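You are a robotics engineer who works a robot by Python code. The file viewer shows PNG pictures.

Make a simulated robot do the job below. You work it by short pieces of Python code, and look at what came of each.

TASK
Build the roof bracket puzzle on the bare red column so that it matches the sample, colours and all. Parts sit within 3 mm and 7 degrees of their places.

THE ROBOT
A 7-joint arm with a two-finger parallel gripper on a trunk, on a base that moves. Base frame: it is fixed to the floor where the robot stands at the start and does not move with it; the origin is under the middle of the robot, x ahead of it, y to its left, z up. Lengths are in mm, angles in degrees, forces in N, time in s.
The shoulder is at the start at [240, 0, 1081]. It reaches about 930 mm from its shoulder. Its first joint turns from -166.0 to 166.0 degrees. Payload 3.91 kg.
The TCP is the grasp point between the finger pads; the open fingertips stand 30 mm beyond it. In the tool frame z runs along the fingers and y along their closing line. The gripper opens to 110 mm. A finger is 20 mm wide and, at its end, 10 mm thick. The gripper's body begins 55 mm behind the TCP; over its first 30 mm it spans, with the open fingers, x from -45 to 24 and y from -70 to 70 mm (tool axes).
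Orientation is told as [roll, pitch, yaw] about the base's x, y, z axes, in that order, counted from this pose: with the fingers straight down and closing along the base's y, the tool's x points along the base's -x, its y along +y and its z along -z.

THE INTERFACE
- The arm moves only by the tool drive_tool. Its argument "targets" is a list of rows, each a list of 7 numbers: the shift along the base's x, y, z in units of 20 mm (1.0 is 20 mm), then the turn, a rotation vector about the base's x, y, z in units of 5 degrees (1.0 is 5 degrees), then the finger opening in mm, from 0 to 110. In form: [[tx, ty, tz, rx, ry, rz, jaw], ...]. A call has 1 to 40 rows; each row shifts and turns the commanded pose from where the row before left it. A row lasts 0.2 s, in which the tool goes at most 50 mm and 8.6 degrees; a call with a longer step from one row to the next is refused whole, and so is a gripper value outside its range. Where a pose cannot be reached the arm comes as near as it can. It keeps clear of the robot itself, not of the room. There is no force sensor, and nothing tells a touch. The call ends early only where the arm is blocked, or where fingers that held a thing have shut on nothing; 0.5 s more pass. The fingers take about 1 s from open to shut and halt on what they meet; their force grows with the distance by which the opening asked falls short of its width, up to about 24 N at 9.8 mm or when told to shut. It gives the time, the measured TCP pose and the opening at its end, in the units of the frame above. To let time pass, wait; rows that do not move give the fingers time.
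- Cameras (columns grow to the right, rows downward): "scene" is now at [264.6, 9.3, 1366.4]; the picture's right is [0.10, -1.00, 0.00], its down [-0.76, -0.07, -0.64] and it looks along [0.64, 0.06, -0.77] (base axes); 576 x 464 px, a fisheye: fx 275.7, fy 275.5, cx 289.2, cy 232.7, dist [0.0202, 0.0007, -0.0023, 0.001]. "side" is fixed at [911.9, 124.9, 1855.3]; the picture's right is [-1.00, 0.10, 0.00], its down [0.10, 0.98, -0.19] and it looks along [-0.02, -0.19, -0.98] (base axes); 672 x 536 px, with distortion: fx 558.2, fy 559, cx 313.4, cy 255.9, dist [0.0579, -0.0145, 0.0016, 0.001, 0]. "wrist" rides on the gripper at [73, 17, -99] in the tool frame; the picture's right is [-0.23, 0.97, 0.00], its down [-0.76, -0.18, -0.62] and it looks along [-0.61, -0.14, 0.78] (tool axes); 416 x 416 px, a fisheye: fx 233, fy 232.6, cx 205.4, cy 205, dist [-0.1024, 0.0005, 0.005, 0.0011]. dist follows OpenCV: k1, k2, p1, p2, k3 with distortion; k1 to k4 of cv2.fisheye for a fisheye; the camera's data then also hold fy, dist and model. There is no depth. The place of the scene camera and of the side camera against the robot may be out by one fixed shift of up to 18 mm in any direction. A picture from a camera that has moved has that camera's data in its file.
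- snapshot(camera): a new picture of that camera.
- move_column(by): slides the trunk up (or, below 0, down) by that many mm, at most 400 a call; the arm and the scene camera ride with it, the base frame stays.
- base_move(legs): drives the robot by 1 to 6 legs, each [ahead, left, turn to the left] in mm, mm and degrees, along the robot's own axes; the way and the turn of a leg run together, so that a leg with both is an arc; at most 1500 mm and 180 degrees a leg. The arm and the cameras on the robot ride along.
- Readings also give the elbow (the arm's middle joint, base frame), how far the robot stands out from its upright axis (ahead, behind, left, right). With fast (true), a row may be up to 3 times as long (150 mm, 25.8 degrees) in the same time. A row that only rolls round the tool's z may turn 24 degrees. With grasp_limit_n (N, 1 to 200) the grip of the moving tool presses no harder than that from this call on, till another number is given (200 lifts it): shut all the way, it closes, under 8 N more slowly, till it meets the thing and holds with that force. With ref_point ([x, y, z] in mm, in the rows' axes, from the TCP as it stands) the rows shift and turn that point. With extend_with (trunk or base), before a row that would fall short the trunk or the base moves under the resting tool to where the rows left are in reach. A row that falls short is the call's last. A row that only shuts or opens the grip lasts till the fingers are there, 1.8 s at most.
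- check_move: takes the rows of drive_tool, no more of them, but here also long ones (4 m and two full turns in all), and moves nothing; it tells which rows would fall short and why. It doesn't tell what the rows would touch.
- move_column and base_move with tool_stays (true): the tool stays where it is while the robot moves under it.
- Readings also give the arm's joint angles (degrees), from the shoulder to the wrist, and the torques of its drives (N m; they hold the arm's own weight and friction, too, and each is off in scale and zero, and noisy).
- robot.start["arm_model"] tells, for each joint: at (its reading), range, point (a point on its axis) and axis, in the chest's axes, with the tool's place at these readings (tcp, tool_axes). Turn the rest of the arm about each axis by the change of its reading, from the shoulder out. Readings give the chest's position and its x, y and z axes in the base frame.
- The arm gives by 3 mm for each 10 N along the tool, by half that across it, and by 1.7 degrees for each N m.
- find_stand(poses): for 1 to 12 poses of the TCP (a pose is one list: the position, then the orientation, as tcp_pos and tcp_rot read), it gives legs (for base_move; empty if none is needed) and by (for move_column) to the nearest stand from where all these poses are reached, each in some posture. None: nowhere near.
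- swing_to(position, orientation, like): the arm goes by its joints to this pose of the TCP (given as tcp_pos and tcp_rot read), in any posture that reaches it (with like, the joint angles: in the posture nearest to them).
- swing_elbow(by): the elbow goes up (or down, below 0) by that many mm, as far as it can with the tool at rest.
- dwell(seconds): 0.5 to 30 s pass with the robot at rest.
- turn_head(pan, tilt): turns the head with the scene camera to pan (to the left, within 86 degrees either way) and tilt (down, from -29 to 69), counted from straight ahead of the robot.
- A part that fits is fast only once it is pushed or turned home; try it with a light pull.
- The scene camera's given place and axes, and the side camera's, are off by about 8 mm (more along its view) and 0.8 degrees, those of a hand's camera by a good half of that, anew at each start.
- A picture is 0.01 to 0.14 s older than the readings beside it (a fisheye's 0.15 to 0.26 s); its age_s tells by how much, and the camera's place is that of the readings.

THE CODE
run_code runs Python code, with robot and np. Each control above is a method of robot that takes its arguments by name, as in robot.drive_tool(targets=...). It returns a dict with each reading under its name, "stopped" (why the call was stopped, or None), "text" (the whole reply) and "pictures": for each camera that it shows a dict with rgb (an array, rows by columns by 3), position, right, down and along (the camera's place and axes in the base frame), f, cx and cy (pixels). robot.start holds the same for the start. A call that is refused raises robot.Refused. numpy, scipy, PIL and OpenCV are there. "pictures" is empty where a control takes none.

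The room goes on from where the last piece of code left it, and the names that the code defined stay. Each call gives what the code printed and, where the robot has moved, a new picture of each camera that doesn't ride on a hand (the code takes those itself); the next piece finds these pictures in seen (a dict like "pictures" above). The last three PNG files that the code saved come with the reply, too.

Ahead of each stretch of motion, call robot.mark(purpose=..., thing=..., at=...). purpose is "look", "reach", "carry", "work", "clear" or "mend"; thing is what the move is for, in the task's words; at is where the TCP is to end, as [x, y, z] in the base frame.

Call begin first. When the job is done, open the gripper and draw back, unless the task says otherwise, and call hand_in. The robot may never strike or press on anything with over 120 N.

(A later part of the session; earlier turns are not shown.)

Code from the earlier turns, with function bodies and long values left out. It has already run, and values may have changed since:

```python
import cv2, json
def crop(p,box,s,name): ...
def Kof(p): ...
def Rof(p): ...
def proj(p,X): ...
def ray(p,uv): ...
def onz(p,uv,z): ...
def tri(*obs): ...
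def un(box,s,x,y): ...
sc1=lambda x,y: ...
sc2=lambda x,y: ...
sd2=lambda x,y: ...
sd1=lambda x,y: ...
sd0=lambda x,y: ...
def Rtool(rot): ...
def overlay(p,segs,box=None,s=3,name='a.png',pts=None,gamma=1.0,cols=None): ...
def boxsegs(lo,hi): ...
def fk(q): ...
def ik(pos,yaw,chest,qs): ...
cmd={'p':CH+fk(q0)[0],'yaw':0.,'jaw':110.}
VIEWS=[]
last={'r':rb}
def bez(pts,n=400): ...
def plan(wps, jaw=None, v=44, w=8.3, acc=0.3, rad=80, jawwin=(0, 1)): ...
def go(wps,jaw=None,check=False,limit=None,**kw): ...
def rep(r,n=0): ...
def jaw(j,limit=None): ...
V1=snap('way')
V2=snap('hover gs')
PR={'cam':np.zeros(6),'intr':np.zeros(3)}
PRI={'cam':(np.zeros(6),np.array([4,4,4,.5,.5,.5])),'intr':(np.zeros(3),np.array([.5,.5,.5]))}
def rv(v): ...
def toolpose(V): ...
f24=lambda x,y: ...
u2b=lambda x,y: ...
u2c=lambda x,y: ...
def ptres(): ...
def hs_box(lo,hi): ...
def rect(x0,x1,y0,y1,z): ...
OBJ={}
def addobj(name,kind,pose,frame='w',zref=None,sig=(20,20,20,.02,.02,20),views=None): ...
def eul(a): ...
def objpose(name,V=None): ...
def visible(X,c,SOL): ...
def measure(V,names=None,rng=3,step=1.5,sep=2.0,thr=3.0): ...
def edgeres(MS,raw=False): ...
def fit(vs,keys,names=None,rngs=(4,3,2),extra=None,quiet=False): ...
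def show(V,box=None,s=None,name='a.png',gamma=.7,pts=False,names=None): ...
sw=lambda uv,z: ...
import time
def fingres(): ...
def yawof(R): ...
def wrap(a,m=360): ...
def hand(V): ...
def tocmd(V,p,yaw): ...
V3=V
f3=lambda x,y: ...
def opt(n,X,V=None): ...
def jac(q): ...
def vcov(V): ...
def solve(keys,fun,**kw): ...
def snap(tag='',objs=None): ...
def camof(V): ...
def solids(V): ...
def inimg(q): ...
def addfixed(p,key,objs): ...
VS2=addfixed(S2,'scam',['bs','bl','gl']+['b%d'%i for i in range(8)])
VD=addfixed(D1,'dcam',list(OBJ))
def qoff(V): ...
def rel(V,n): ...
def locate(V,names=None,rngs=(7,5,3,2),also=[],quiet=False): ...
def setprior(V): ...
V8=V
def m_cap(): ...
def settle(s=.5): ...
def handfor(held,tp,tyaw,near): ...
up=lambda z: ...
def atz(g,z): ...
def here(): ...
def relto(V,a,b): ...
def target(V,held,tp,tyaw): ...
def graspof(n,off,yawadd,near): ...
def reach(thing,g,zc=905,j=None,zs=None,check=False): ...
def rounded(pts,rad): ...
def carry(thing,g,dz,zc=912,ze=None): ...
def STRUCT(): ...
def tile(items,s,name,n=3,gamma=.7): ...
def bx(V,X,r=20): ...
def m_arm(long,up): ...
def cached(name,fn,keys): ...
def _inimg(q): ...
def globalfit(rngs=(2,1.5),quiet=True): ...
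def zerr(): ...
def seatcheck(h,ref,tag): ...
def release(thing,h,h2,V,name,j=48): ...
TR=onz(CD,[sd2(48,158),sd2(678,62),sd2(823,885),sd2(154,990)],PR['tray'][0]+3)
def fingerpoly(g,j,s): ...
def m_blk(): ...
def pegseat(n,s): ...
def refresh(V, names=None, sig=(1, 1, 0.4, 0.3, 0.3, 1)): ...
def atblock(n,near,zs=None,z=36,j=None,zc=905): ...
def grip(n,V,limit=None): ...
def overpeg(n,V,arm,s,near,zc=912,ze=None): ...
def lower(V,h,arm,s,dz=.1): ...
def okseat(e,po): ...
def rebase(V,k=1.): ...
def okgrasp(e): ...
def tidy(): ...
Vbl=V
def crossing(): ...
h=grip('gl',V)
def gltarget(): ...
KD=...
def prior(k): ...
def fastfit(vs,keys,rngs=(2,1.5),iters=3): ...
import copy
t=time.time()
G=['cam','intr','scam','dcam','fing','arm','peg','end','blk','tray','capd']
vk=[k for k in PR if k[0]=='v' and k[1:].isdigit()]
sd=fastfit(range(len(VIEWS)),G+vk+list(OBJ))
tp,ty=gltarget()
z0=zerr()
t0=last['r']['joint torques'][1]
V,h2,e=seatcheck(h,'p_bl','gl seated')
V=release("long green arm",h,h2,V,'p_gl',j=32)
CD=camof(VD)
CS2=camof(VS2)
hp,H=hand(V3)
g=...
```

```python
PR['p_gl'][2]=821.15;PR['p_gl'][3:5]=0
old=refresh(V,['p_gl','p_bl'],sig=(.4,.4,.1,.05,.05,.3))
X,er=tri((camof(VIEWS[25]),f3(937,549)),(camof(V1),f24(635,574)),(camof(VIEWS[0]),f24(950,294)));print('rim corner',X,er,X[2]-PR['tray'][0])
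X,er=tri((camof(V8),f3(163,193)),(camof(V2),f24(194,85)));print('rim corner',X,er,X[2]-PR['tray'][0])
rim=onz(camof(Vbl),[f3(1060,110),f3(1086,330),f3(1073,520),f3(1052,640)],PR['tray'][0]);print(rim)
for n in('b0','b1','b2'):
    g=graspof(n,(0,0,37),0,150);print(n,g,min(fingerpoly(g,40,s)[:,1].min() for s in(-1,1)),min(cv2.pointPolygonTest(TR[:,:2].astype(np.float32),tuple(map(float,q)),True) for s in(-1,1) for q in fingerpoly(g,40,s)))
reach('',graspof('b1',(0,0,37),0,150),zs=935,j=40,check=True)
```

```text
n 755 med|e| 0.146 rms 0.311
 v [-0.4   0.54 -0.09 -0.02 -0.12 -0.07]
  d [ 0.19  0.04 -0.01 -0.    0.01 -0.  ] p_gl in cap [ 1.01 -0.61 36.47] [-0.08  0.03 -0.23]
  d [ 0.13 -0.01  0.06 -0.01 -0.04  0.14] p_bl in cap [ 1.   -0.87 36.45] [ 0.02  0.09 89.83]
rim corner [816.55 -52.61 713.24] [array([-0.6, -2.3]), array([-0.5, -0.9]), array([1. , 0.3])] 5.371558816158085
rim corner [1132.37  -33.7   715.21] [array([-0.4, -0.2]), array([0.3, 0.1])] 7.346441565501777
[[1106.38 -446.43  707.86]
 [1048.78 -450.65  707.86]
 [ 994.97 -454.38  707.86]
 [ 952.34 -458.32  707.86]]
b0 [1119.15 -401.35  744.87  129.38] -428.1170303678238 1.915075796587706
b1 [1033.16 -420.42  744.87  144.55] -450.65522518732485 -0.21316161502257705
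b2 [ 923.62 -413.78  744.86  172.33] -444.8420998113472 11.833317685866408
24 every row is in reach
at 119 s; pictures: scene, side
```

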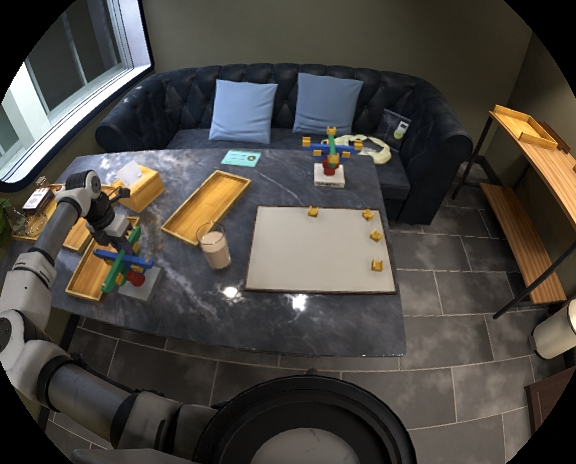

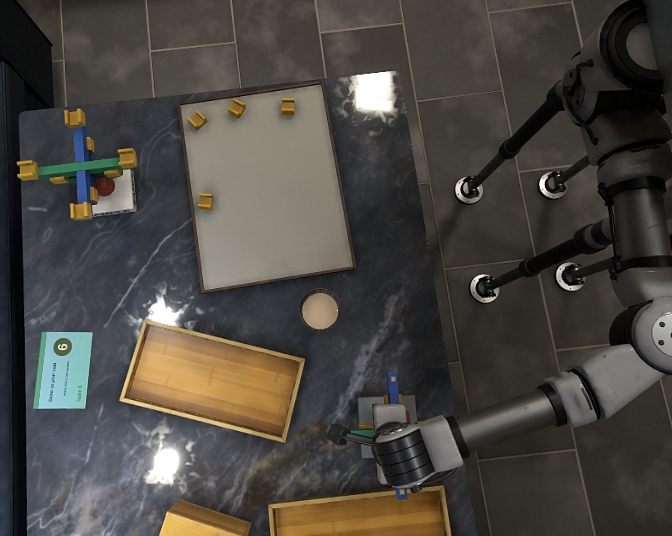

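```python
V,e=atblock('b1',144,zs=935,z=38.7,j=39)
```

```text
[1033.16 -420.42  746.57  144.55]
t=124.3 rows=24 cmd [1033.16 -420.42  746.57] 144.5 read [1032.5, -420.9, 747.1] [0.0, 0.0, 144.6] fk [1033.43 -421.02  746.52] grip 39.0 
   q [-16.9, 84.8, 103.3, 72.5, 91.1, 75.7, -21.0] tq [0.01, 19.96, -8.57, 0.19, 0.01, -0.15, 0.03] chest [358.9, -221.3, 1082.0] elbow [811.6, -149.8, 1042.4] None
t=124.8 rows=0 cmd [1033.16 -420.42  746.57] 144.5 read [1032.5, -420.8, 747.3] [0.0, 0.0, 144.6] fk [1032.68 -421.17  746.52] grip 39.0 
   q [-16.9, 84.8, 103.3, 72.6, 91.1, 75.8, -21.0] tq [0.21, 19.86, -8.66, -0.28, 0.0, -0.08, 0.08] chest [359.0, -221.3, 1082.0] elbow [811.6, -149.8, 1042.4] None
view 42 at b1
n 389 med|e| 0.121 rms 0.253
  v42 [ 0.22 -0.76  0.86  0.03 -0.04  0.01] +- [0.11 0.17 0.24 0.06 0.07 0.06]
  b1 [1033.09 -420.08   -0.      0.     -0.    144.65] +- [0.16 0.16 0.02 0.02 0.02 0.37]
rel b1 [  0.82  -1.81 -39.75] [ 0.07 -0.02  0.06]
at 125 s; pictures: scene, side, a.png
```

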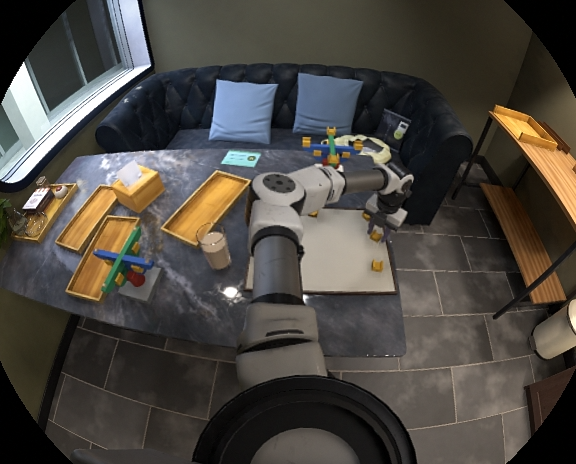

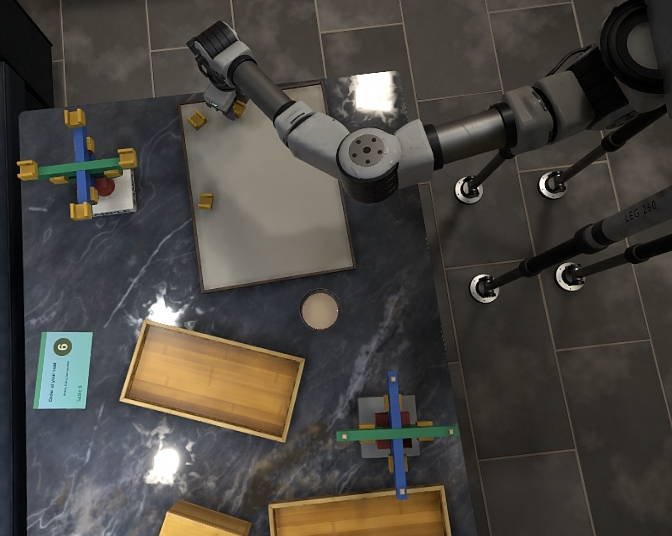

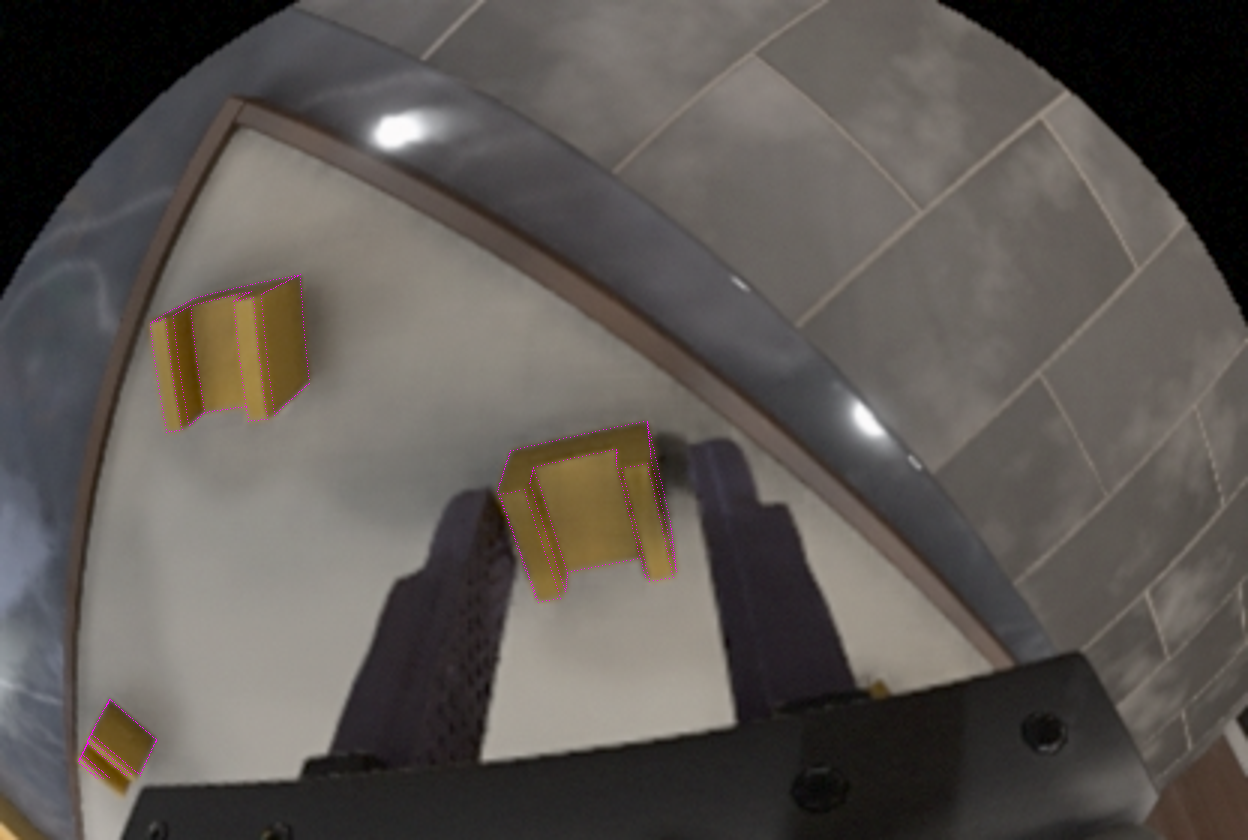

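```python
rebase(V,.5)
V,h,e=overpeg('b1',V,'p_gl',-1,180,zc=905,ze=950)
fit([V['i']],['v%d'%V['i'],h],quiet=True);old=refresh(V,['p_gl','p_bl'],sig=(.4,.4,.15,.05,.05,.3));relto(V,h,'p_gl');show(V,name='a.png')
```

```text
rebase [-0.24 -0.82  0.52]
rel b1 [  0.82  -1.81 -39.75] [ 0.07 -0.02  0.06]
t=125.6 rows=1 cmd [1032.92 -421.24  747.09] 144.5 read [1032.5, -420.8, 747.3] [0.0, 0.0, 144.6] fk [1032.39 -421.37  746.52] grip 29.0 
   q [-16.9, 84.8, 103.3, 72.6, 91.0, 75.8, -21.0] tq [0.15, 19.57, -8.61, -0.38, 0.0, -0.14, 0.01] chest [359.0, -221.3, 1082.0] elbow [811.6, -149.8, 1042.4] None
[703.14 264.65 884.24 176.81]
t=131.1 rows=25 cmd [703.14 264.65 895.74] 176.8 read [703.8, 264.4, 894.7] [0.1, -0.3, 176.6] fk [703.04 265.01 895.39] grip 29.0 
   q [-109.8, 94.5, 91.5, 93.2, 85.5, 88.6, 20.1] tq [0.24, 17.33, -9.67, -0.41, -0.02, -0.19, -0.02] chest [357.5, -221.8, 1081.4] elbow [370.3, 128.1, 1106.6] None
t=131.6 rows=0 cmd [703.14 264.65 895.74] 176.8 read [703.8, 264.4, 895.1] [0.1, -0.2, 176.6] fk [703.3  265.38 896.73] grip 29.0 
   q [-109.8, 94.6, 91.4, 93.2, 85.5, 88.6, 20.1] tq [0.21, 17.46, -9.89, -0.81, -0.09, -0.09, 0.04] chest [357.5, -221.8, 1081.4] elbow [369.3, 130.6, 1107.1] None
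view 43 b1 over
n 794 med|e| 0.151 rms 0.265
  v43 [-0.04  0.23 -0.79 -0.06 -0.09 -0.22] +- [0.06 0.08 0.14 0.04 0.05 0.03]
  h_b1 [  0.61  -0.07 -39.43   0.28  -0.11   0.15] +- [0.17 0.12 0.3  0.34 0.53 0.3 ]
h_b1 in p_gl [-89.83   0.63  34.9 ] [  0.41  -0.23 179.54]
n 794 med|e| 0.152 rms 0.262
n 804 med|e| 0.152 rms 0.272
 v [ 0.34 -0.03 -0.6  -0.04  0.03 -0.06]
  d [ 0.   -0.01  0.01  0.01 -0.01  0.17] p_gl in cap [ 1.01 -0.62 36.48] [-0.07  0.01 -0.06]
  d [ 0.33  0.15 -0.   -0.02 -0.01  0.21] p_bl in cap [ 1.31 -0.7  36.45] [-0.    0.08 90.04]
h_b1 in p_gl [-89.5    0.67  35.11] [  0.38  -0.37 179.54]
at 132 s; pictures: scene, side, a.png
```

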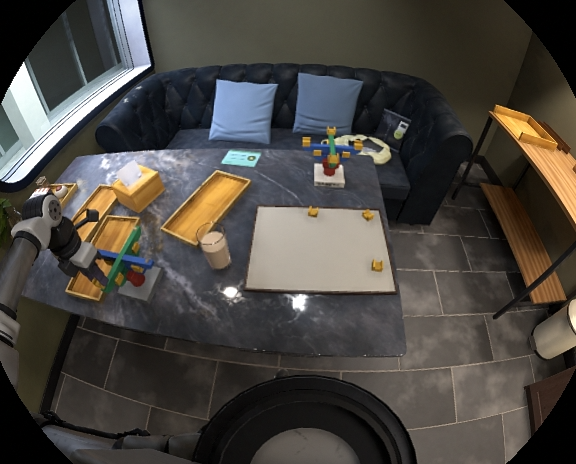

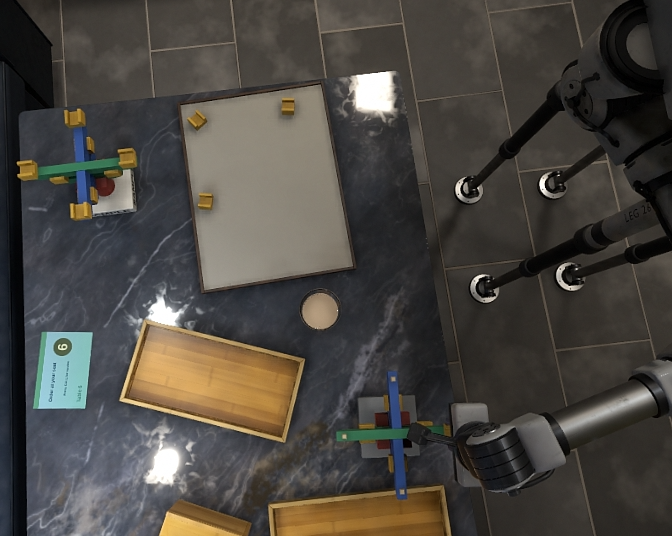

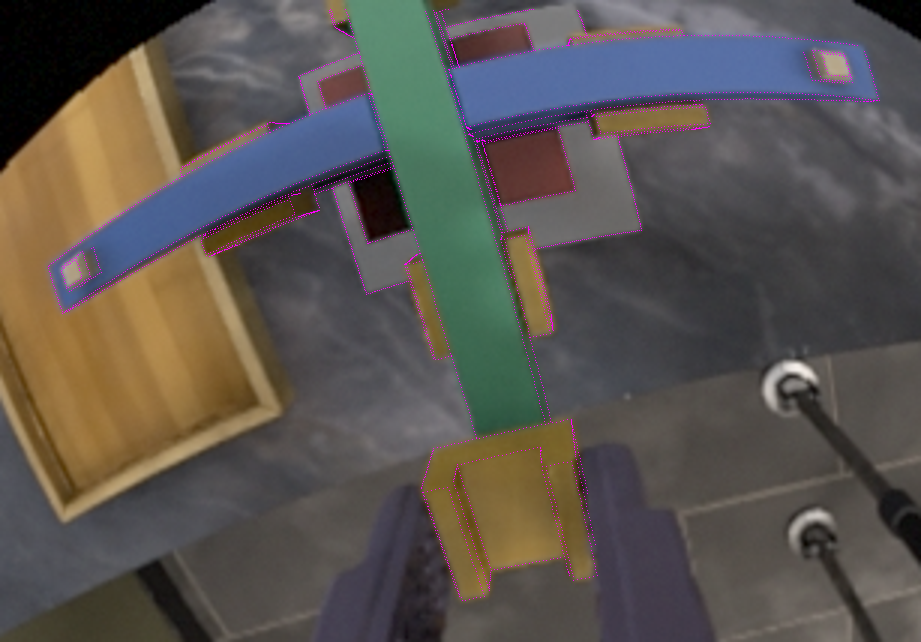

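```python
PR['p_gl'][0]+=.15
V,h2,e=lower(V,h,'p_gl',-1,dz=.4)
if okseat(e,90.1):
    V=release("yellow block",h,h2,V,'p_b1',j=42);relto(V,'p_b1','p_gl');old=refresh(V,['p_gl','p_bl','p_b1'],sig=(.4,.4,.3,.1,.1,.3));show(V,name='b.png')
```

```text
[702.68 264.02 883.97 177.27]
t=132.9 rows=6 cmd [702.68 264.02 884.37] 177.3 read [702.6, 263.6, 884.3] [0.1, -0.2, 177.0] fk [702.64 264.09 884.42] grip 29.0 
   q [-109.9, 93.8, 92.4, 93.6, 86.4, 87.7, 19.4] tq [0.03, 16.7, -9.48, -0.23, -0.07, -0.16, -0.01] chest [357.5, -221.8, 1081.4] elbow [367.6, 128.5, 1103.3] None
t=133.4 rows=0 cmd [702.68 264.02 884.37] 177.3 read [702.6, 263.6, 884.3] [0.1, -0.2, 177.0] fk [702.86 263.49 884.38] grip 29.0 
   q [-109.9, 93.8, 92.4, 93.7, 86.4, 87.7, 19.4] tq [-0.03, 16.62, -9.31, -0.43, -0.05, -0.07, 0.06] chest [357.5, -221.8, 1081.4] elbow [367.6, 128.5, 1103.3] None
view 44 h_b1 seated
n 822 med|e| 0.155 rms 0.273
  v44 [ 0.69  0.44  0.37 -0.05  0.12 -0.01] +- [0.05 0.07 0.12 0.04 0.04 0.03]
  h_b1_44 [  0.54   0.01 -39.16   0.48  -0.35   0.05] +- [0.23 0.14 0.4  0.4  0.75 0.33]
h_b1_44 in p_gl [-89.96  -0.42  24.2 ] [  0.62  -0.73 179.85]
t=134.2 rows=1 cmd [702.68 264.02 884.37] 177.3 read [702.6, 263.5, 884.3] [0.1, -0.2, 177.0] fk [703.24 263.58 885.07] grip 42.3 
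   q [-109.9, 93.8, 92.3, 93.7, 86.4, 87.7, 19.4] tq [0.41, 16.94, -9.74, -0.49, -0.05, -0.1, 0.02] chest [357.5, -221.8, 1081.4] elbow [367.6, 128.5, 1103.3] None
view 45 p_b1 released
n 812 med|e| 0.143 rms 0.273
  v45 [ 0.39  0.4  -0.11 -0.07  0.14 -0.01] +- [0.05 0.07 0.12 0.04 0.04 0.03]
  p_b1 [702.95 263.78 845.91   0.03  -0.12 176.89] +- [0.26 0.2  0.48 0.54 0.47 0.46]
p_b1 in cap [-88.38  -1.05  61.27] [  0.1   -0.13 179.65]
p_b1 in p_gl [-89.55  -0.56  24.77] [  0.03  -0.12 179.72]
n 844 med|e| 0.133 rms 0.26
 v [ 0.12  0.47 -0.29 -0.07  0.05 -0.03]
  d [ 0.01  0.09  0.01  0.01 -0.    0.19] p_gl in cap [ 1.16 -0.52 36.49] [-0.06  0.01  0.12]
  d [-0.17  0.07 -0.01 -0.1   0.03 -0.08] p_bl in cap [ 1.14 -0.64 36.44] [-0.11  0.11 89.96]
  d [-0.11  0.02 -0.01 -0.02  0.12 -0.01] p_b1 in cap [-88.5   -1.03  61.26] [  0.08  -0.02 179.64]
at 134 s; pictures: scene, side, a.png, b.png
```

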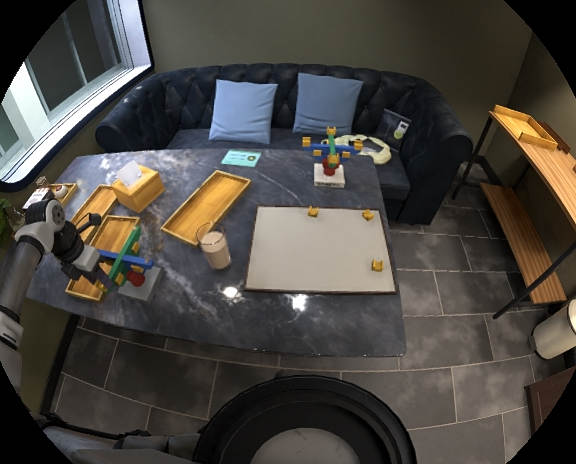

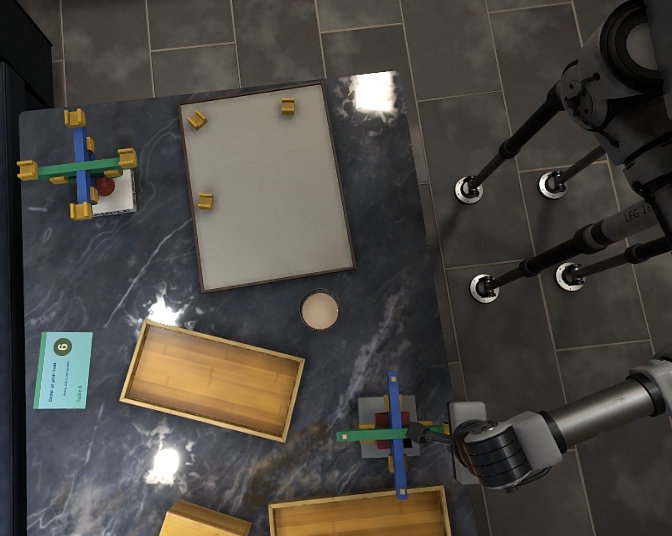

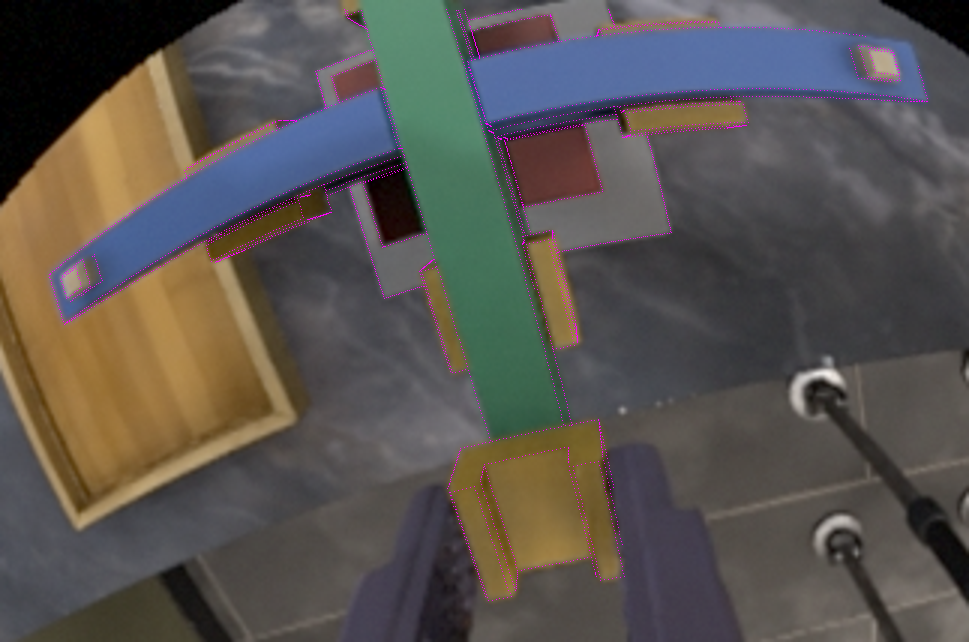

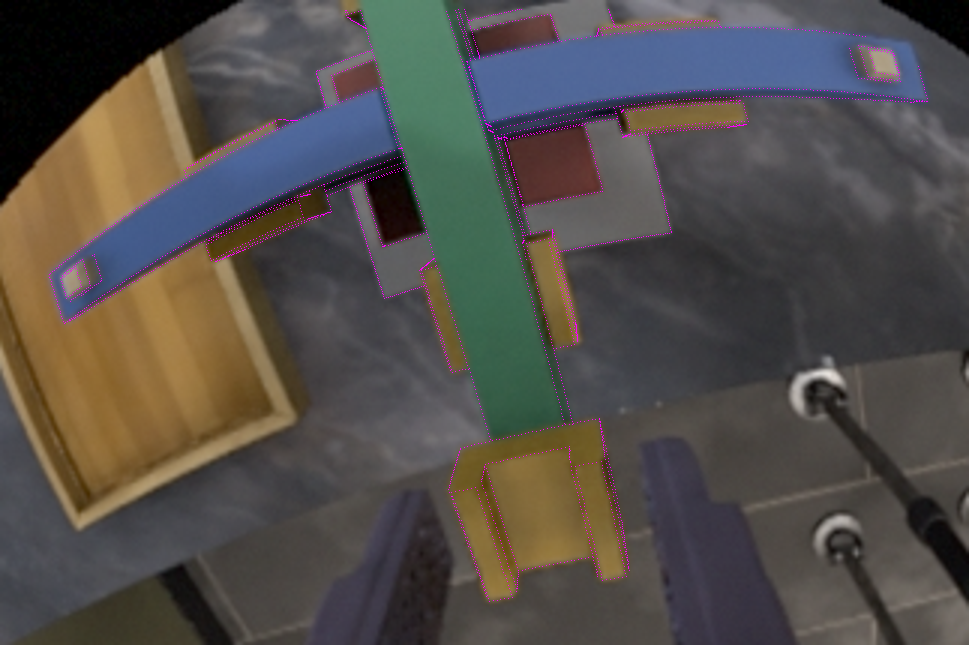

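```python
rebase(V,.5)
V,e=atblock('b2',172,zs=950,z=35.5)
show(V,name='c.png',box=(0,0,416,280),s=2)
assert okgrasp(e) and len(V['M']['b2'])>60
rebase(V,.5)
V,h,e=overpeg('b2',V,'p_gl',1,180,zc=905,ze=948)
```

```text
rebase [ 0.19  0.03 -0.02]
[ 923.62 -413.78  743.36  172.33]
t=139.5 rows=24 cmd [ 923.62 -413.78  743.36] 172.3 read [921.4, -414.0, 742.0] [-0.1, 0.0, 172.3] fk [ 921.91 -415.16  744.2 ] grip 42.3 
   q [-25.7, 88.8, 108.4, 99.3, 94.3, 72.1, -66.8] tq [-0.26, 16.82, -9.08, 0.57, 0.06, -0.16, 0.09] chest [357.7, -221.1, 1079.3] elbow [799.4, -94.7, 1060.3] None
t=140.0 rows=0 cmd [ 923.62 -413.78  743.36] 172.3 read [921.4, -413.7, 742.1] [-0.1, 0.0, 172.3] fk [ 922.44 -414.9   744.79] grip 42.3 
   q [-25.7, 88.9, 108.4, 99.3, 94.3, 72.1, -66.8] tq [0.15, 16.72, -9.18, 0.4, 0.03, -0.05, 0.01] chest [357.7, -221.1, 1079.2] elbow [798.0, -93.8, 1061.4] None
view 46 at b2
n 152 med|e| 0.104 rms 0.213
  v46 [ 0.01  0.   -0.22  0.   -0.01  0.  ] +- [0.6  0.6  0.37 0.08 0.08 0.08]
  b2 [ 922.9  -413.39    0.      0.     -0.    173.2 ] +- [0.63 0.62 0.02 0.02 0.02 0.32]
rel b2 [ -0.49  -1.36 -35.78] [ 0.09 -0.05  0.88]
rebase [-0.71 -0.47  0.14]
rel b2 [ -0.49  -1.36 -35.78] [ 0.09 -0.05  0.88]
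t=141.0 rows=1 cmd [ 922.91 -414.25  743.5 ] 172.3 read [921.4, -413.7, 742.1] [-0.1, 0.0, 172.3] fk [ 922.44 -414.9   744.79] grip 29.8 
   q [-25.7, 88.9, 108.4, 99.3, 94.3, 72.1, -66.8] tq [0.3, 16.21, -9.0, 0.21, -0.02, -0.13, 0.03] chest [357.7, -221.1, 1079.2] elbow [798.0, -93.8, 1061.4] None
[881.92 255.94 880.27 177.16]
t=146.0 rows=23 cmd [881.92 255.94 891.77] 177.2 read [881.3, 255.3, 889.7] [0.2, -0.1, 176.9] fk [881.74 255.9  890.53] grip 29.8 
   q [-81.8, 94.9, 95.1, 67.1, 83.4, 87.4, 18.2] tq [0.21, 20.72, -8.94, -0.86, -0.05, -0.11, 0.0] chest [358.5, -220.8, 1081.9] elbow [541.6, 130.8, 1109.5] None
t=146.5 rows=0 cmd [881.92 255.94 891.77] 177.2 read [881.5, 255.0, 890.1] [0.2, -0.1, 176.9] fk [882.23 255.45 891.15] grip 29.8 
   q [-81.8, 94.9, 95.0, 67.1, 83.3, 87.4, 18.2] tq [0.33, 20.82, -8.8, -0.88, -0.06, -0.09, 0.03] chest [358.5, -220.9, 1081.8] elbow [541.6, 130.8, 1109.5] None
view 47 b2 over
n 351 med|e| 0.165 rms 0.286
  v47 [-0.11  0.41 -0.2  -0.01  0.06  0.  ] +- [0.25 0.14 0.23 0.06 0.07 0.06]
  h_b2 [ -0.75  -0.09 -35.39   0.19  -0.23   0.09] +- [0.18 0.12 0.34 0.34 0.48 0.27]
h_b2 in p_gl [90.19 -0.21 34.1 ] [  0.43  -0.34 179.62]
at 147 s; pictures: scene, side, c.png, a.png
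```

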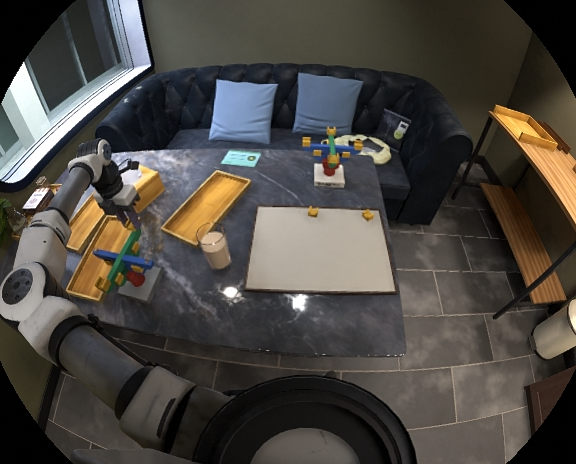

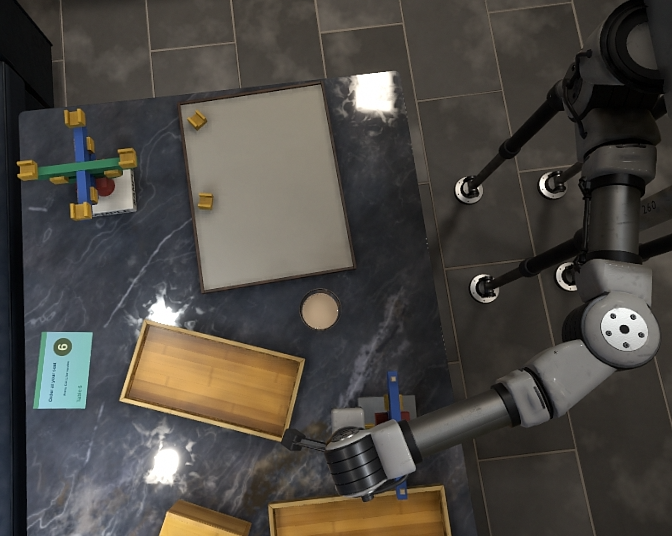

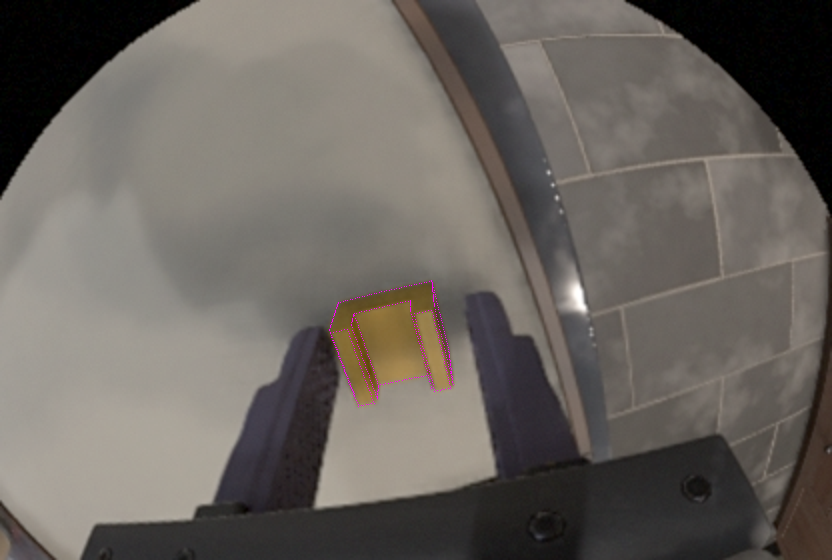

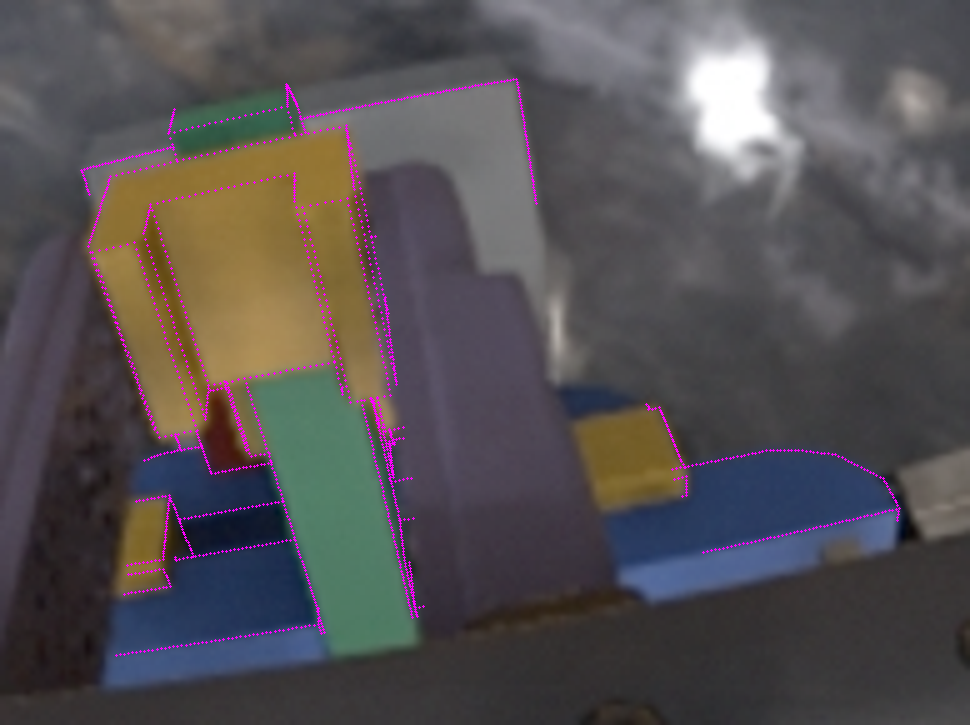

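```python
old=refresh(V,['p_gl'],sig=(.3,.3,.1,.05,.05,.2));relto(V,h,'p_gl')
V,h2,e=lower(V,h,'p_gl',1,dz=.4)
if okseat(e,90.1):
    V=release("yellow block",h,h2,V,'p_b2',j=40);relto(V,'p_b2','p_gl')
```

```text
n 350 med|e| 0.161 rms 0.275
 v [-0.16  0.31 -0.23  0.    0.05 -0.01]
  d [-0.13 -0.04  0.01 -0.01 -0.   -0.08] p_gl in cap [ 1.03 -0.57 36.5 ] [-0.07  0.01  0.04]
h_b2 in p_gl [90.28 -0.15 34.06] [  0.41  -0.34 179.69]
[881.74 256.1  881.04 177.47]
t=147.9 rows=6 cmd [881.74 256.1  881.44] 177.5 read [883.4, 256.8, 881.5] [0.2, -0.1, 177.5] fk [881.65 256.62 881.64] grip 29.8 
   q [-81.8, 94.2, 95.5, 67.0, 83.8, 86.7, 17.8] tq [0.3, 20.04, -8.56, -1.16, 0.01, -0.17, 0.07] chest [358.5, -220.9, 1081.8] elbow [540.8, 128.6, 1104.8] None
t=148.4 rows=0 cmd [881.74 256.1  881.44] 177.5 read [883.3, 256.8, 881.6] [0.2, -0.1, 177.5] fk [881.65 256.62 881.64] grip 29.8 
   q [-81.8, 94.2, 95.5, 67.0, 83.8, 86.7, 17.8] tq [0.26, 20.53, -8.27, -0.73, -0.06, -0.08, 0.06] chest [358.5, -220.9, 1081.8] elbow [540.8, 128.6, 1104.8] None
view 48 h_b2 seated
n 263 med|e| 0.165 rms 0.284
  v48 [-0.41 -0.25 -0.43 -0.02  0.02 -0.05] +- [0.26 0.13 0.3  0.06 0.07 0.06]
  h_b2_48 [ -0.6   -0.09 -35.23   0.16  -0.56   0.04] +- [0.39 0.16 0.56 0.4  0.72 0.35]
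h_b2_48 in p_gl [89.76  0.52 24.56] [   0.38   -0.65 -179.85]
t=149.2 rows=1 cmd [881.74 256.1  881.44] 177.5 read [883.3, 256.8, 881.6] [0.2, -0.1, 177.5] fk [881.65 256.62 881.64] grip 39.6 
   q [-81.8, 94.2, 95.5, 67.0, 83.8, 86.7, 17.8] tq [0.0, 20.36, -8.31, -0.97, -0.06, -0.07, 0.02] chest [358.5, -220.9, 1081.8] elbow [540.8, 128.6, 1104.8] None
view 49 p_b2 released
n 253 med|e| 0.167 rms 0.259
  v49 [-0.44 -0.23 -0.53 -0.01  0.02 -0.05] +- [0.27 0.13 0.31 0.06 0.07 0.06]
  p_b2 [882.43 256.1  845.32  -0.29  -0.11 177.27] +- [0.58 0.29 0.88 0.51 0.59 0.51]
p_b2 in cap [91.26 -0.08 60.63] [  -0.21   -0.13 -179.97]
p_b2 in p_gl [90.23  0.39 24.15] [ -0.29  -0.12 179.99]
at 149 s; pictures: scene, side, a.png, b.png
```

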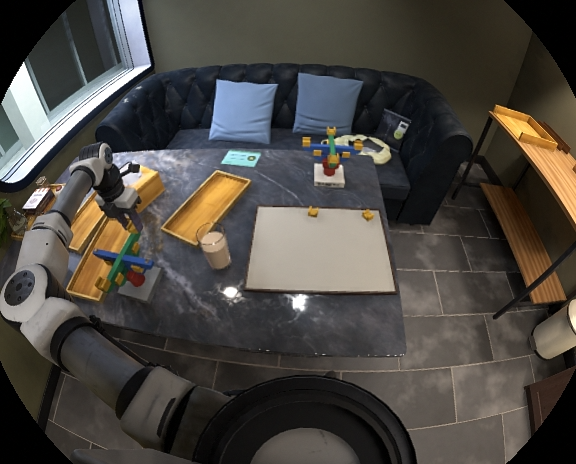

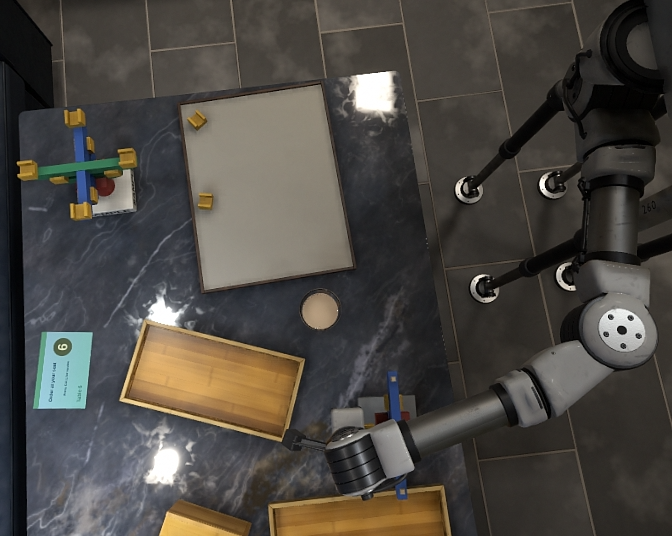

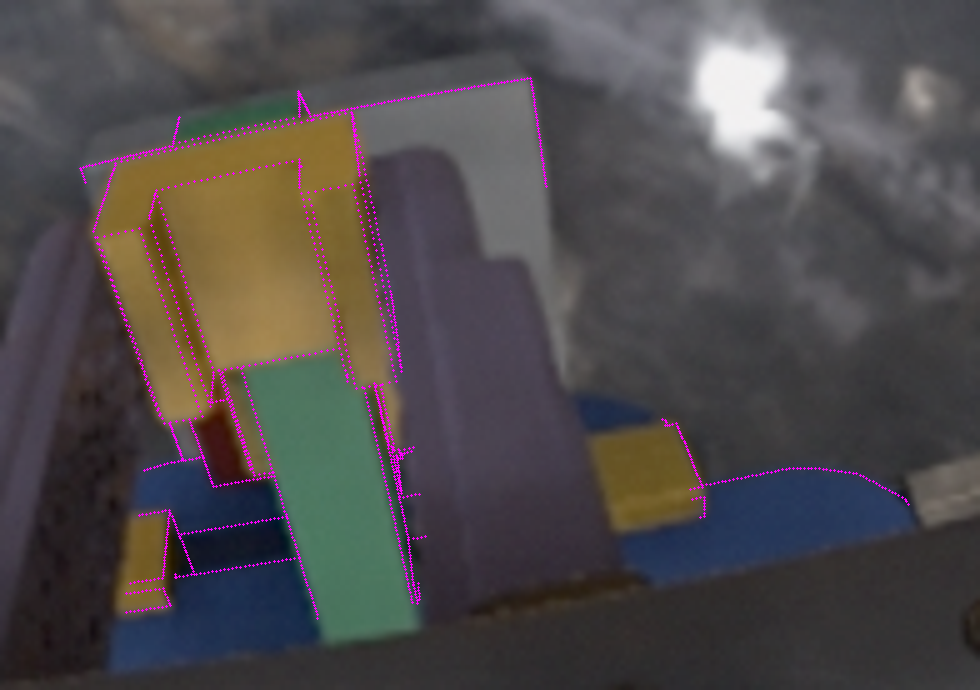

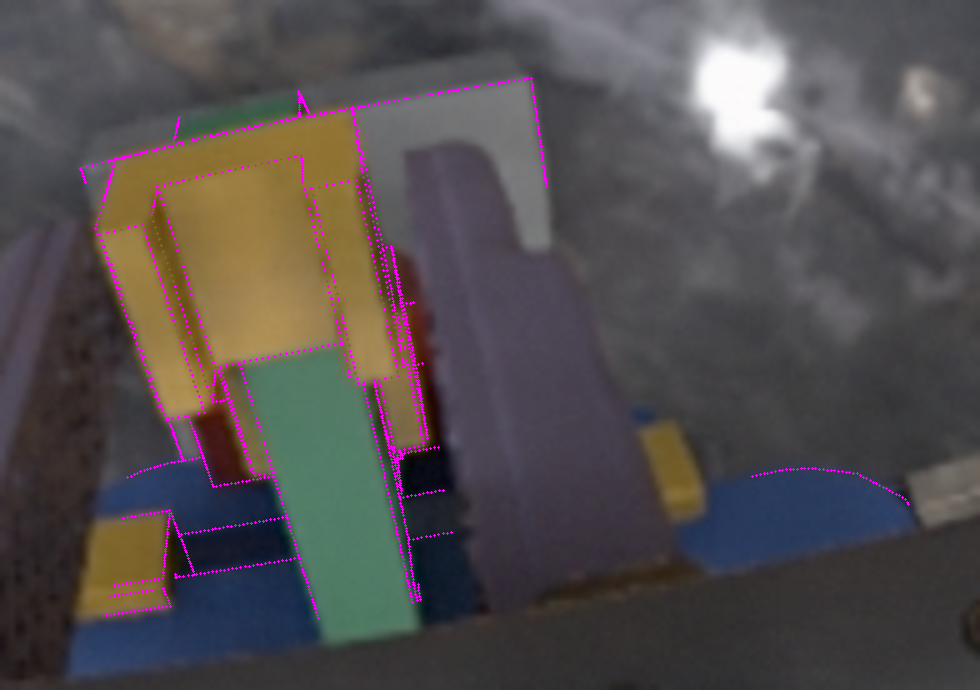

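```python
fit([33,42],['b0','v33','v42'],rngs=(2,))
g=graspof('b0',(0,0,38),0,130)
rows,_,_=plan([atz(here(),948),atz(g,905),g],rad=70);txt=robot.check_move(targets=rows)['text'];print(txt)
assert txt.startswith('every row')
V,e=atblock('b0',130,zs=948,z=38)
```

```text
n 1176 med|e| 0.106 rms 0.22
  b0 [1119.   -401.24   -0.      0.     -0.    129.44] +- [0.09 0.09 0.02 0.02 0.02 0.26]
  v33 [ 0.06 -0.08  0.71  0.08 -0.07  0.09] +- [0.07 0.03 0.09 0.04 0.07 0.02]
  v42 [ 0.15 -0.65  0.68  0.04 -0.06  0.05] +- [0.08 0.12 0.18 0.06 0.07 0.05]
every row is in reach
[1119.   -401.24  745.86  129.44]
t=154.4 rows=24 cmd [1119.   -401.24  745.86] 129.4 read [1116.7, -401.8, 742.9] [-0.1, 0.0, 129.4] fk [1117.   -402.81  744.14] grip 39.6 
   q [-6.2, 82.2, 100.1, 43.1, 88.1, 77.3, 13.2] tq [-0.43, 22.34, -6.39, -0.55, 0.02, -0.15, -0.01] chest [358.5, -221.0, 1082.3] elbow [817.0, -219.0, 1026.6] None
t=154.9 rows=0 cmd [1119.   -401.24  745.86] 129.4 read [1117.8, -403.1, 743.5] [-0.2, 0.0, 129.4] fk [1116.92 -402.25  744.11] grip 39.6 
   q [-6.3, 82.2, 100.1, 43.2, 88.1, 77.3, 13.2] tq [0.11, 22.87, -6.15, -0.44, -0.08, -0.07, 0.02] chest [358.5, -220.9, 1082.3] elbow [816.8, -217.1, 1027.5] None
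view 50 at b0
n 132 med|e| 0.179 rms 0.38
  v50 [ 0.01  0.    0.72 -0.   -0.    0.  ] +- [0.6  0.6  0.39 0.08 0.08 0.08]
  b0 [1119.16 -400.76   -0.      0.     -0.    129.18] +- [0.61 0.65 0.02 0.02 0.02 0.44]
rel b0 [ -0.15  -2.51 -36.86] [ 0.16 -0.06 -0.23]
at 155 s; pictures: scene, side, a.png
```

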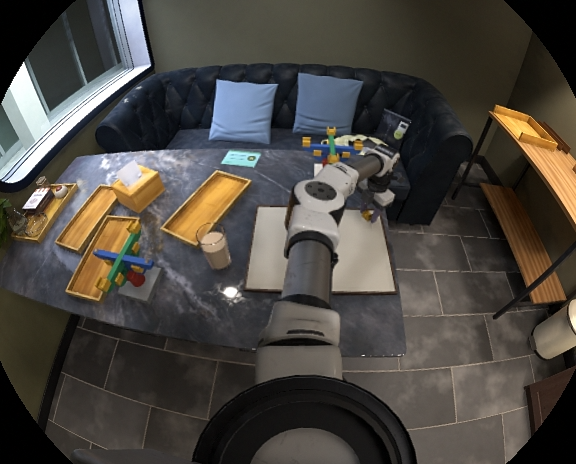

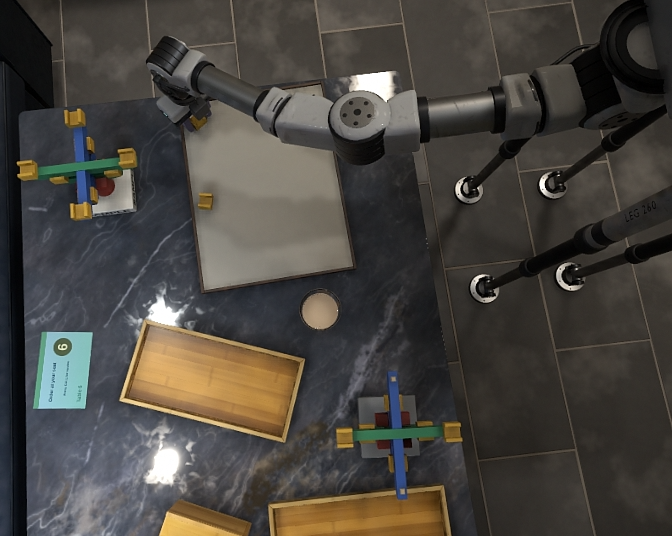

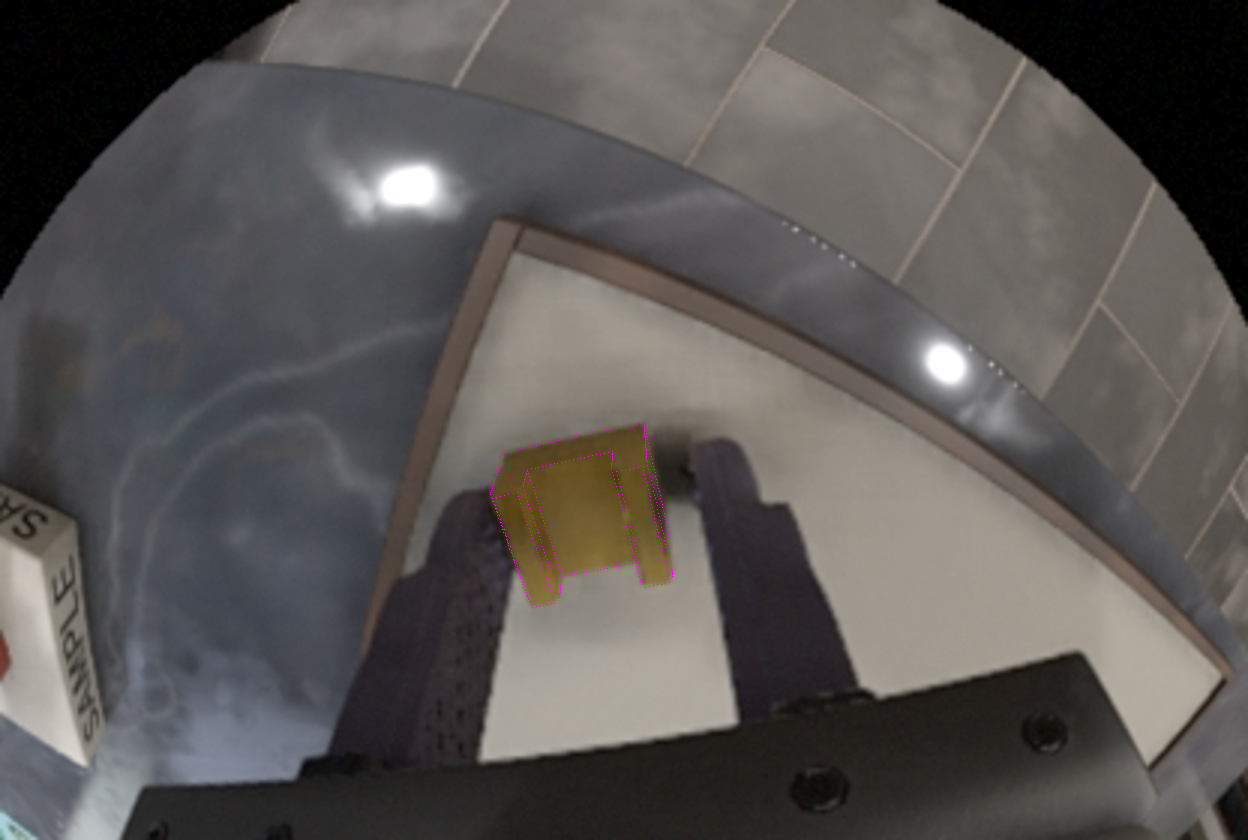

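```python
rebase(V,.3)
V,h,e=overpeg('b0',V,'p_bl',-1,90,zc=905,ze=948)
old=refresh(V,['p_gl','p_bl','p_b1','p_b2'],sig=(.3,.3,.2,.05,.05,.2));relto(V,h,'p_bl');show(V,name='a.png')
```

```text
rebase [-0.59 -0.31 -0.34]
rel b0 [ -0.15  -2.51 -36.86] [ 0.16 -0.06 -0.23]
t=155.9 rows=1 cmd [1118.41 -401.55  745.52] 129.4 read [1117.8, -403.1, 743.5] [-0.1, 0.0, 129.4] fk [1116.92 -402.25  744.11] grip 29.8 
   q [-6.3, 82.2, 100.1, 43.2, 88.1, 77.3, 13.2] tq [0.0, 22.23, -6.04, -0.45, -0.04, -0.11, 0.02] chest [358.5, -220.9, 1082.3] elbow [816.8, -217.1, 1027.5] None
[788.01 170.09 881.34  87.  ]
t=161.0 rows=23 cmd [788.01 170.09 892.84] 87.0 read [788.0, 170.3, 892.5] [-0.2, 0.0, 86.9] fk [787.97 170.14 891.87] grip 29.8 
   q [-100.5, 92.5, 89.8, 101.1, 87.5, 89.6, 92.5] tq [-0.47, 15.9, -9.32, -0.36, 0.06, -0.2, 0.1] chest [358.5, -220.9, 1082.3] elbow [427.7, 138.5, 1099.0] None
t=161.5 rows=0 cmd [788.01 170.09 892.84] 87.0 read [787.6, 170.4, 892.4] [-0.2, 0.0, 86.9] fk [787.29 170.71 891.87] grip 29.8 
   q [-100.6, 92.5, 89.8, 101.1, 87.5, 89.6, 92.5] tq [0.17, 16.14, -9.69, -0.51, -0.02, -0.05, 0.0] chest [358.5, -220.9, 1082.3] elbow [427.7, 138.5, 1099.0] None
view 51 b0 over
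n 337 med|e| 0.191 rms 0.349
  v51 [ 0.36 -0.08  0.46 -0.06  0.1  -0.12] +- [0.14 0.26 0.23 0.07 0.06 0.06]
  h_b0 [ -0.61  -0.08 -36.83   0.25  -0.2    0.38] +- [0.18 0.14 0.32 0.36 0.52 0.32]
h_b0 in p_bl [-90.31   0.28  34.17] [ 0.31 -0.17  0.01]
n 336 med|e| 0.181 rms 0.315
 v [ 0.37 -0.18  0.44 -0.04  0.1  -0.11]
  d [ 0.02 -0.06 -0.03 -0.    0.    0.04] p_gl in cap [ 1.05 -0.62 36.47] [-0.07  0.01  0.08]
  d [ 0.04  0.02  0.06  0.12 -0.03 -0.1 ] p_bl in cap [ 1.18 -0.62 36.49] [ 0.01  0.08 89.86]
  d [-0.13 -0.53 -0.21 -0.    0.   -0.01] p_b1 in cap [-88.6   -1.57  61.06] [  0.07  -0.02 179.63]
  d [0.   0.   0.   0.29 0.11 0.  ] p_b2 in cap [91.26 -0.08 60.63] [   0.07   -0.02 -179.97]
h_b0 in p_bl [-90.41   0.22  34.14] [ 0.18 -0.16  0.12]
at 162 s; pictures: scene, side, a.png
```

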